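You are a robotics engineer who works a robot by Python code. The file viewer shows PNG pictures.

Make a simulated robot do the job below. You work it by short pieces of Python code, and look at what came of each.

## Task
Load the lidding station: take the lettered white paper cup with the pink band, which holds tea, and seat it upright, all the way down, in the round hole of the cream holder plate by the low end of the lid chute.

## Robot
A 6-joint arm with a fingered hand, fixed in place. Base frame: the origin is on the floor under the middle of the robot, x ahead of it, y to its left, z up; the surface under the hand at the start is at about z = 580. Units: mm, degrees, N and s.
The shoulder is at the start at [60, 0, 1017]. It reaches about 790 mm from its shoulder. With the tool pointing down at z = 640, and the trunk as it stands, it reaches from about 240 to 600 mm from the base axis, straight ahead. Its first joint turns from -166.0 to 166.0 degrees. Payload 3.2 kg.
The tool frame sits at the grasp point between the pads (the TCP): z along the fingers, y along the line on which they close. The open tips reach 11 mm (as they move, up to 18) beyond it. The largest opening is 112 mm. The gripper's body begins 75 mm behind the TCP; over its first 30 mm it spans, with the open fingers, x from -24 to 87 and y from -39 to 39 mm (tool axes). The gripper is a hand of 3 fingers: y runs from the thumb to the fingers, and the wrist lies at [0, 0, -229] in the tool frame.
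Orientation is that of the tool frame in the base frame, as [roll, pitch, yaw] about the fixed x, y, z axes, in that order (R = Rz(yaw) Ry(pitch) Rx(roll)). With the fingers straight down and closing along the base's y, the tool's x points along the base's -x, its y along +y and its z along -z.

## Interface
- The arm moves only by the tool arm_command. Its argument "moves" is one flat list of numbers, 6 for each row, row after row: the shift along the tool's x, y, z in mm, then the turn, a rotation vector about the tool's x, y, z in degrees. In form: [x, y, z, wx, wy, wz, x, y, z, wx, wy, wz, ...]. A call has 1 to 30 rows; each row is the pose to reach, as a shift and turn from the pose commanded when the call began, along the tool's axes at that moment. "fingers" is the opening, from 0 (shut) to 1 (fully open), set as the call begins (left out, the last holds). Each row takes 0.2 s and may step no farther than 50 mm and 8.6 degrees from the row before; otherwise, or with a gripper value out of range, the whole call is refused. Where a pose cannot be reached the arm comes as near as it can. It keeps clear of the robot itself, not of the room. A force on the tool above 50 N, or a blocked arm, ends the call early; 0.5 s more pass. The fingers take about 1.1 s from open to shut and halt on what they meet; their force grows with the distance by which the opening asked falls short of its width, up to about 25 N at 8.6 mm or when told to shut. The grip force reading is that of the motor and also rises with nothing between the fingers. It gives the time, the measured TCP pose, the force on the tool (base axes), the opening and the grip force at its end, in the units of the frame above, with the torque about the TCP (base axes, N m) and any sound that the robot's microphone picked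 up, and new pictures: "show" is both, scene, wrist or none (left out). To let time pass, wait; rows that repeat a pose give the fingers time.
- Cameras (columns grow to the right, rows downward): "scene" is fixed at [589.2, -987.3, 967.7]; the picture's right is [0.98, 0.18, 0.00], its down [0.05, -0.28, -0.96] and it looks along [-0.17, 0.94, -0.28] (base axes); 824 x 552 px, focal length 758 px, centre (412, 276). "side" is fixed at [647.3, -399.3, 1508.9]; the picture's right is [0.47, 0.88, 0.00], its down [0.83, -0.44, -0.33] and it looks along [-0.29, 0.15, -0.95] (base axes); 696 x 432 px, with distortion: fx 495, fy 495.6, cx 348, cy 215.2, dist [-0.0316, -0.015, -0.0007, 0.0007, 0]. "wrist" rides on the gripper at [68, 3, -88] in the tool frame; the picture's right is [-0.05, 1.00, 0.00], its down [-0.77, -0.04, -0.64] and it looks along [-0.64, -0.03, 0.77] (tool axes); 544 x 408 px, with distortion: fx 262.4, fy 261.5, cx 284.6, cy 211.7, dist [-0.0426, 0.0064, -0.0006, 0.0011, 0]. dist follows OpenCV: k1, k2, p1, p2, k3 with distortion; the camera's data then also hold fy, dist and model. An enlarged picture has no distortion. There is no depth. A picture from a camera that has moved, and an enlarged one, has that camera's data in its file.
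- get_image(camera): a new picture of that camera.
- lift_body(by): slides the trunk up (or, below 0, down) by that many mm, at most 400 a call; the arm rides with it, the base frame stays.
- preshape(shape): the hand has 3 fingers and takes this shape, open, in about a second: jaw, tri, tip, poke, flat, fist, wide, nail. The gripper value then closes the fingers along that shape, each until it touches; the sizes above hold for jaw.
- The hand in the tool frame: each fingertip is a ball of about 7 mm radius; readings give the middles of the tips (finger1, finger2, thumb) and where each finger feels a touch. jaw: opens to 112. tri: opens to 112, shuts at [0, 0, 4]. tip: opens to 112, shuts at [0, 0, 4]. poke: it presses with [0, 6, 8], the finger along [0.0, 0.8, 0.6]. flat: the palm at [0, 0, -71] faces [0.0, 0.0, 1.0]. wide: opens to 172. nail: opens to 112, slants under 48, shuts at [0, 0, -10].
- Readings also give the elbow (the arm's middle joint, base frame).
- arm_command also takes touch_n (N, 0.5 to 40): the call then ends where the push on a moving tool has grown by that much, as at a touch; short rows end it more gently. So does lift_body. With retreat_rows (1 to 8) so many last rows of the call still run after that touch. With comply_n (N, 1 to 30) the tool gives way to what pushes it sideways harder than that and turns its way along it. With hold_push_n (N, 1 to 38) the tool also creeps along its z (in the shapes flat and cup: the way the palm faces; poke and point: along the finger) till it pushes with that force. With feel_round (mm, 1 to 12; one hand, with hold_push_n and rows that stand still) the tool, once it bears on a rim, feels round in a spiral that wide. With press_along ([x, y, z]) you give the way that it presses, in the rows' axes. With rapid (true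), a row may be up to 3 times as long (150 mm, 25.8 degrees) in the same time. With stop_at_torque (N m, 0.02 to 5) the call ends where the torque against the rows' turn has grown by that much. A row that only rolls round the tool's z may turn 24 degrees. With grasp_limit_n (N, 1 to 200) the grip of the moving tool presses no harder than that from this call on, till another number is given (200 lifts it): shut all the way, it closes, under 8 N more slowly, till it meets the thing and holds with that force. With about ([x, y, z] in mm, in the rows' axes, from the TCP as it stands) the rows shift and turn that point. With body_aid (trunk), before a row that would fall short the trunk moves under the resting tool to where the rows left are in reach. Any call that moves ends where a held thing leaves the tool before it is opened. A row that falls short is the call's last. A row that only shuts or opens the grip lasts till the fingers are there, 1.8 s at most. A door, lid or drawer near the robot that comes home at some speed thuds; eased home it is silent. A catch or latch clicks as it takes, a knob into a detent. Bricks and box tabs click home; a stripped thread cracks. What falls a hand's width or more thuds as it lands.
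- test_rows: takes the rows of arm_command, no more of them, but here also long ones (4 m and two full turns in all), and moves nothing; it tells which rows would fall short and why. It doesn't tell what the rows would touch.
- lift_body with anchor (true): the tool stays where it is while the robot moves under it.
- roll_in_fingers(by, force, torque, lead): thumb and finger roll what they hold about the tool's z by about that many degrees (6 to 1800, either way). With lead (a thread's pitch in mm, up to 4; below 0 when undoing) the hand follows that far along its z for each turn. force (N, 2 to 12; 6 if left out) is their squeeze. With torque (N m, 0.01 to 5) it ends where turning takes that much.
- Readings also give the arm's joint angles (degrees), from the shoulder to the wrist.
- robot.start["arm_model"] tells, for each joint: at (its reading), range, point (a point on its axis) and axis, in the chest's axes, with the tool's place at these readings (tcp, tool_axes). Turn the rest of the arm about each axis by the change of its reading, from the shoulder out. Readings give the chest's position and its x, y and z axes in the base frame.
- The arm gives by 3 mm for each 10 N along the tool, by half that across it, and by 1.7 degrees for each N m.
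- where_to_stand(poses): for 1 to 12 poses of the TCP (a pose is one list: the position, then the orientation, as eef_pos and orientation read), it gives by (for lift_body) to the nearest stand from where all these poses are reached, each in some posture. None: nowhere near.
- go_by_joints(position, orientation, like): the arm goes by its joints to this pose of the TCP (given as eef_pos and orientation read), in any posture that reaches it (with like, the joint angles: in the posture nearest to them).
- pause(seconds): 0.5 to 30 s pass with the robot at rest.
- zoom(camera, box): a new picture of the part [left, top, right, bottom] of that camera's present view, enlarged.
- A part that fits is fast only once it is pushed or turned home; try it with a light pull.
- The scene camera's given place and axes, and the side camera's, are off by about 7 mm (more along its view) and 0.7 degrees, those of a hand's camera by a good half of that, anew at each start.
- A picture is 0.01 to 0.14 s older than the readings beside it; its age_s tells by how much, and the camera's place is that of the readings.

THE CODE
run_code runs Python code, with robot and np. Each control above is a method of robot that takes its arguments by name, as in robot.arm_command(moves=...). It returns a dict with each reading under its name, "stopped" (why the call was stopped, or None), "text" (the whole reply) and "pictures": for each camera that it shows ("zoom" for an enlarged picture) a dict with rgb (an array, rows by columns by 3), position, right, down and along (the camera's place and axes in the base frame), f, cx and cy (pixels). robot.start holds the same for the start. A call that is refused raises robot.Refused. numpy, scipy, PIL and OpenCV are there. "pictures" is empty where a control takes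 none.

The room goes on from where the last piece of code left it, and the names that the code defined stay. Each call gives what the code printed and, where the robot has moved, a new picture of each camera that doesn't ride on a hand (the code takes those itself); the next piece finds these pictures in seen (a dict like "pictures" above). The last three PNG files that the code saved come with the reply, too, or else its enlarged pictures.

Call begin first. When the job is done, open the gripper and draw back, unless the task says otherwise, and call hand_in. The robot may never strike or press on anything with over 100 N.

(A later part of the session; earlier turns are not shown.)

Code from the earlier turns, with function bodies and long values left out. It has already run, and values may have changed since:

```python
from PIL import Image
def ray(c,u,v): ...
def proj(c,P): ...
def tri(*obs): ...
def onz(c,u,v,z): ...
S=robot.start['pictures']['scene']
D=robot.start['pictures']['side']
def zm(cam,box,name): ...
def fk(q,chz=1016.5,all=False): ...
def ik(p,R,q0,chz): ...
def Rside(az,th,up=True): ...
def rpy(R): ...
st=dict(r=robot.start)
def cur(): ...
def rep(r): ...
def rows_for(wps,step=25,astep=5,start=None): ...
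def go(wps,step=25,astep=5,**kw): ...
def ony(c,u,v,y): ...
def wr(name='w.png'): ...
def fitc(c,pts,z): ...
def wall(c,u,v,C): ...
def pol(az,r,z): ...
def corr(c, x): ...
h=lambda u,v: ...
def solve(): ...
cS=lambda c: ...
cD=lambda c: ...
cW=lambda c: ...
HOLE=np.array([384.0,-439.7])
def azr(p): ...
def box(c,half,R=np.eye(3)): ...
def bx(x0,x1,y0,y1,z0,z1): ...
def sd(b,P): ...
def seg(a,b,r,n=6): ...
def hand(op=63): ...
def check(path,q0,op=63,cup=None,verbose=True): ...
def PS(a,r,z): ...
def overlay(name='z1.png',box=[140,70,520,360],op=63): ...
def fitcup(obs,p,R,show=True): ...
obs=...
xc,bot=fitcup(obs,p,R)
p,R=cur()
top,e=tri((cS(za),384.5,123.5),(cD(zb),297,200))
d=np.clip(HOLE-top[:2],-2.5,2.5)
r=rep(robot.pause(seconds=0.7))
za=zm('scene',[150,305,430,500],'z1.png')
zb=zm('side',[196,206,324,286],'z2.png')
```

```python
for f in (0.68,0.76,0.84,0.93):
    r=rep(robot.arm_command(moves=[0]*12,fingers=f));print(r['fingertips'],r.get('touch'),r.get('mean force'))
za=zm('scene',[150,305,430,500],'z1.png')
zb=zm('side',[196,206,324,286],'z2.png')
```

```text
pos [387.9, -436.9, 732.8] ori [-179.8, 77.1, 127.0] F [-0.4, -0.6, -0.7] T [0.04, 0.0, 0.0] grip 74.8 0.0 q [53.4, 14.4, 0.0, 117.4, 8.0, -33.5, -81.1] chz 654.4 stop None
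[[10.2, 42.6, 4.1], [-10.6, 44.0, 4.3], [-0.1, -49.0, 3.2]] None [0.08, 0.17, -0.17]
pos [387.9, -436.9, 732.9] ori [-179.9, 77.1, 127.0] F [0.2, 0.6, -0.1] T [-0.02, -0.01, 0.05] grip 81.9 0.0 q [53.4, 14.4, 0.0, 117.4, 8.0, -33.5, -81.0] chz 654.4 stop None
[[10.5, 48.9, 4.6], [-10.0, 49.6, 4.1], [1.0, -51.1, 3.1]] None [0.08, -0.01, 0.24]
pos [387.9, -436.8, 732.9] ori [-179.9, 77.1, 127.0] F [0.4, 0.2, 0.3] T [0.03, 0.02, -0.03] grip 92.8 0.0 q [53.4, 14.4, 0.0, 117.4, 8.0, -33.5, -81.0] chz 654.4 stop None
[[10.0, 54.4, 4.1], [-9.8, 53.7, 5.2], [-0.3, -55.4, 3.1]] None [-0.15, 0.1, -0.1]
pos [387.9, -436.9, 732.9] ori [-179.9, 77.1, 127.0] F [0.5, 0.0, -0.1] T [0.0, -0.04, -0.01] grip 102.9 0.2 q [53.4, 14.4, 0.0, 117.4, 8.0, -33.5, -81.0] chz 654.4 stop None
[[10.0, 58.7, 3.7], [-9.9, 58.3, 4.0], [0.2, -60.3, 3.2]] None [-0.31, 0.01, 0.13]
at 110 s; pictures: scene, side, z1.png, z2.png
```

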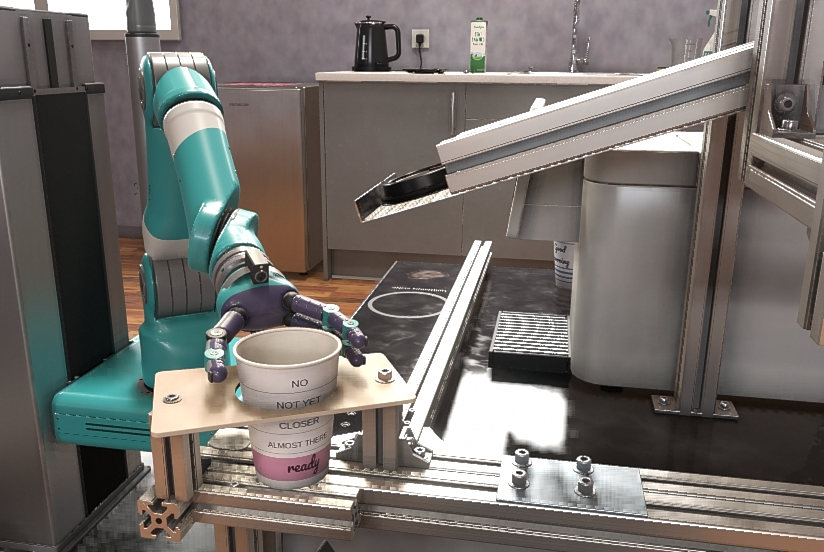

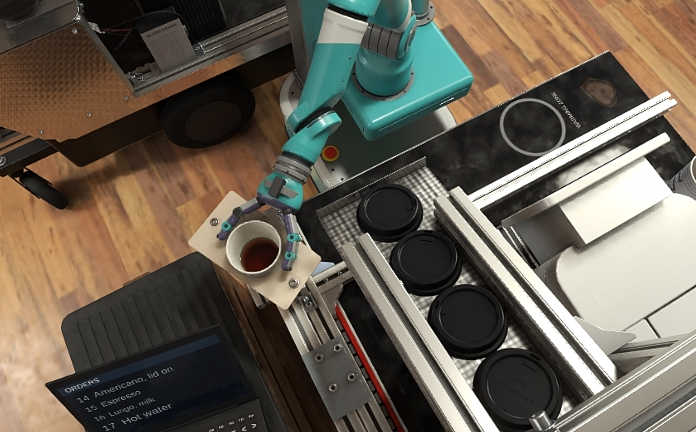

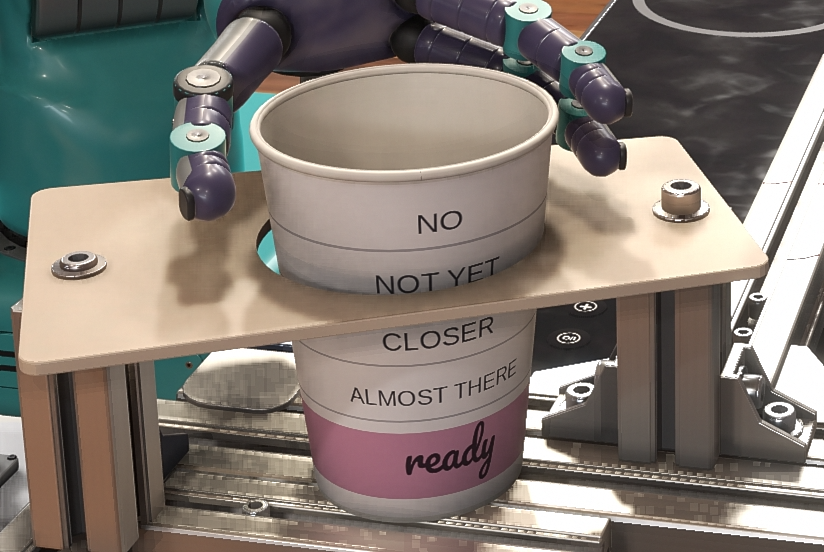

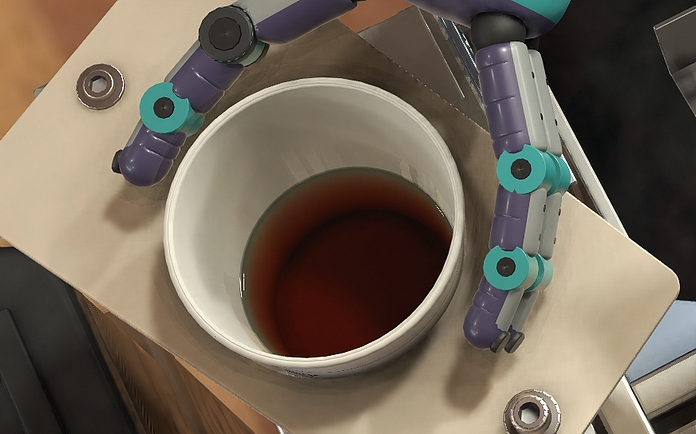

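```python
p,R=cur();chz=st['r']['chest position'][2]
wps=[(p-R[:,2]*30+[0,0,3],R),(p-R[:,2]*70+[0,0,12],R),(pol(-55,440,800),Rside(-55,13,False))]
check([(a,b,chz) for a,b in wps],st['r']['joint angles'],op=63)
go(wps[:2],step=6,touch_n=3)
go(wps[2:],step=10,fingers=1.0)
rep(robot.lift_body(by=70))
rep(robot.pause(seconds=2))
za=zm('scene',[170,310,410,500],'z1.png')
zb=zm('side',[199,210,315,282],'z2.png')
```

```text
[ 370.3 -413.5  742.6] 654.4 q [ 53.1   8.3 123.4   8.6 -33.4 -81.6] e0.0 fing/plate:16 fing/post:20
[ 346.9 -382.3  760.5] 654.4 q [ 53.   -0.5 129.7   7.9 -30.5 -82.4] e0.0 
[ 312.4 -360.4  800. ] 654.4 q [ 54.9 -11.7 131.3   5.2 -19.2 -85.5] e0.0 
pos [344.8, -383.7, 762.3] ori [179.9, 77.2, 127.0] F [-0.7, -0.3, -0.2] T [0.01, -0.02, -0.01] grip 102.9 0.1 q [53.6, -0.6, 0.0, 129.6, 6.6, -30.3, -81.4] chz 654.4 stop None
pos [313.4, -359.5, 800.1] ori [179.8, 77.2, 124.8] F [-0.5, 0.0, -0.1] T [-0.02, -0.04, -0.01] grip 111.0 0.1 q [54.3, -11.6, 0.0, 131.4, 7.8, -19.8, -87.5] chz 654.4 stop None
pos [314.6, -360.2, 867.5] ori [-180.0, 77.2, 124.9] F [0.1, 0.1, 0.6] T [-0.01, -0.02, -0.04] grip 111.0 0.1 q [54.3, -11.4, 0.0, 131.6, 7.7, -20.1, -87.3] chz 725.3 stop None
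pos [314.6, -360.2, 867.9] ori [-180.0, 77.2, 124.9] F [-0.1, 0.1, 0.1] T [0.01, 0.05, -0.02] grip 111.0 0.0 q [54.3, -11.4, 0.0, 131.5, 7.7, -20.0, -87.3] chz 725.3 stop None
at 118 s; pictures: scene, side, z1.png, z2.png
```

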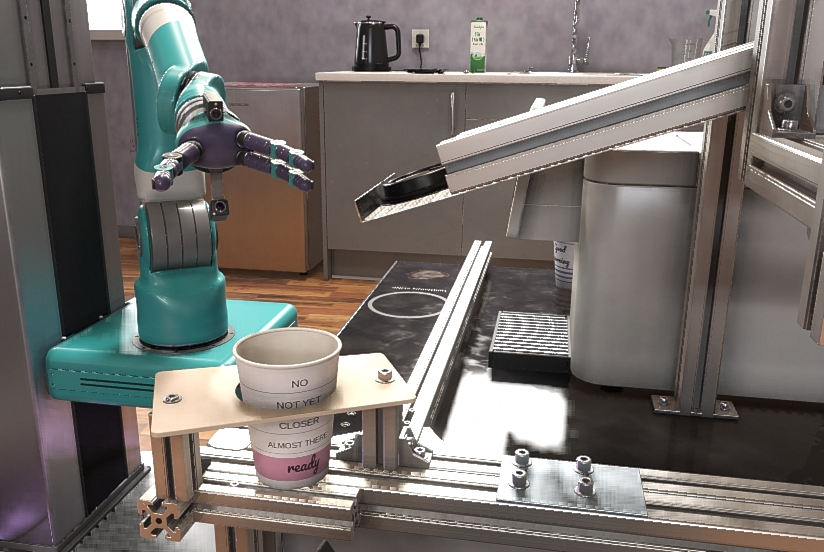

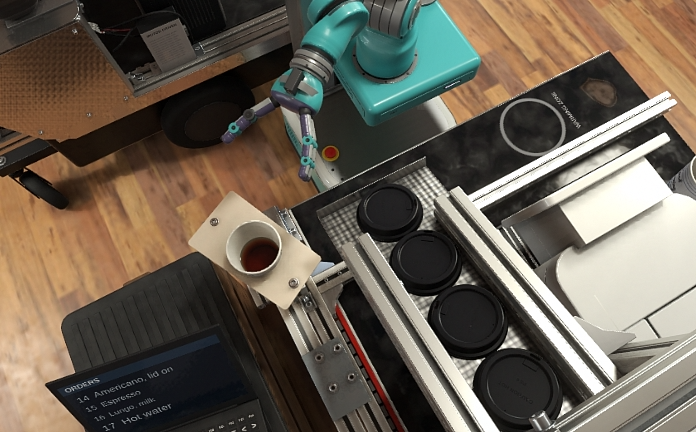

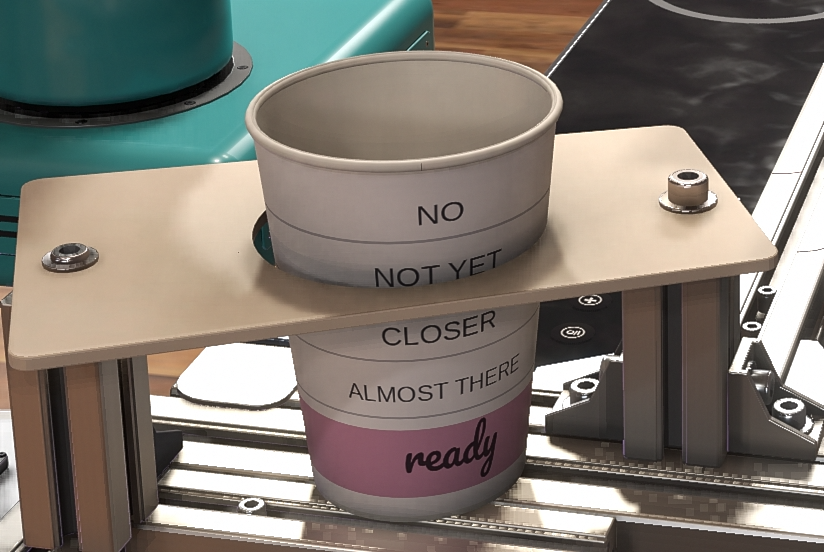

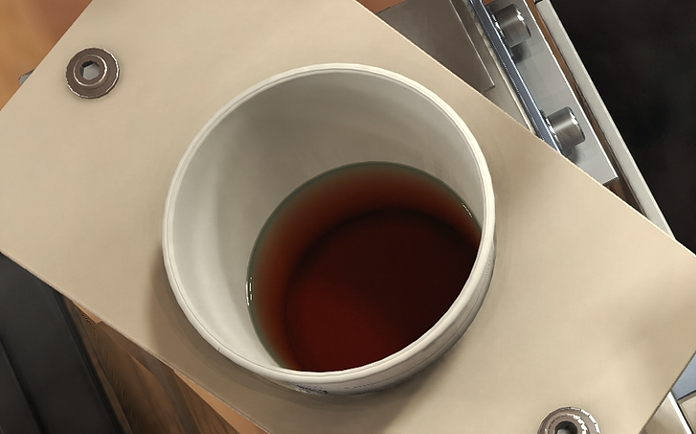

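```python
rs=[(246,117),(270,84),(340,59),(430,51),(510,62),(563,100),(535,140),(470,166),(390,172),(300,162)]
rd=[(163,235),(185,155),(250,87),(340,63),(430,90),(480,150),(495,215),(470,297),(410,357),(320,384),(230,360),(180,300)]
bs=[(317,484),(335,505),(375,519),(415,522),(470,512),(505,492),(523,470)]
for z in (738,740,742): print('rim',z,fitc(cS(za),rs,z),fitc(cD(zb),rd,z))
for z in (628,630,632): print('base',z,fitc(cS(za),bs,z))
teap=[(247,285),(262,228),(310,180),(375,161),(440,179),(478,222),(262,345)]
for z in (670,675,680,685): print('tea',z,fitc(cD(zb),teap,z)[0])
print(HOLE)
a=robot.get_image(camera='scene')['pictures']['scene']['rgb'];b=robot.get_image(camera='side')['pictures']['side']['rgb']
Image.fromarray(np.vstack([np.hstack([S['rgb'],a]),np.pad(np.hstack([D['rgb'],b]),((0,0),(0,256),(0,0)))])).save('cmp.png')
```

```text
rim 738 (array([ 383.4, -430.4,   46.6]), np.float64(2.2996210003222046)) (array([ 385.4, -439.1,   44.4]), np.float64(0.47457448985583284))
rim 740 (array([ 385.2, -435.3,   46.2]), np.float64(2.2796502003846015)) (array([ 386. , -439. ,   44.3]), np.float64(0.4733306049686803))
rim 742 (array([ 387. , -440.2,   45.8]), np.float64(2.259679399262545)) (array([ 386.7, -438.9,   44.2]), np.float64(0.4720867200708696))
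base 628 (array([ 386.3, -438.8,   30.5]), np.float64(0.30485119299086705))
base 630 (array([ 387.6, -442. ,   30.3]), np.float64(0.3030595228241104))
base 632 (array([ 388.8, -445.3,   30.1]), np.float64(0.30126785260158684))
tea 670 [ 383.5 -439.7   35.4]
tea 675 [ 385.  -439.4   35.2]
tea 680 [ 386.6 -439.2   35. ]
tea 685 [ 388.2 -438.9   34.8]
[ 384.  -439.7]
at 118 s; pictures: cmp.png
```

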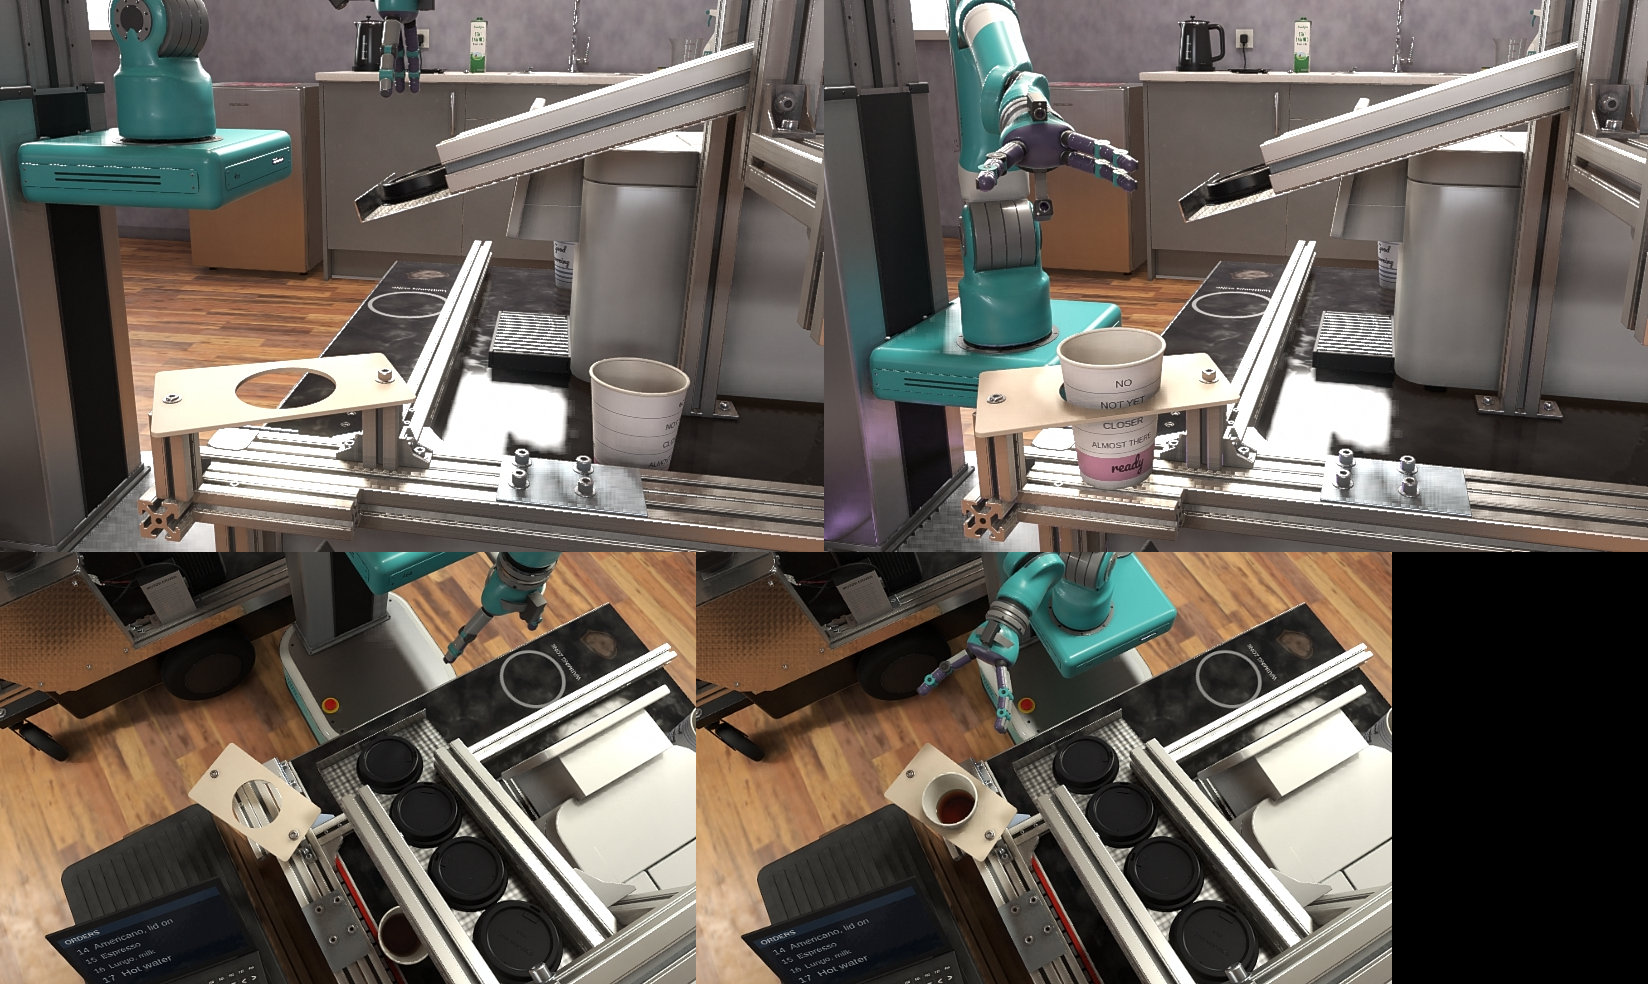

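Request:
hand_in()

```text
Handed in.
```

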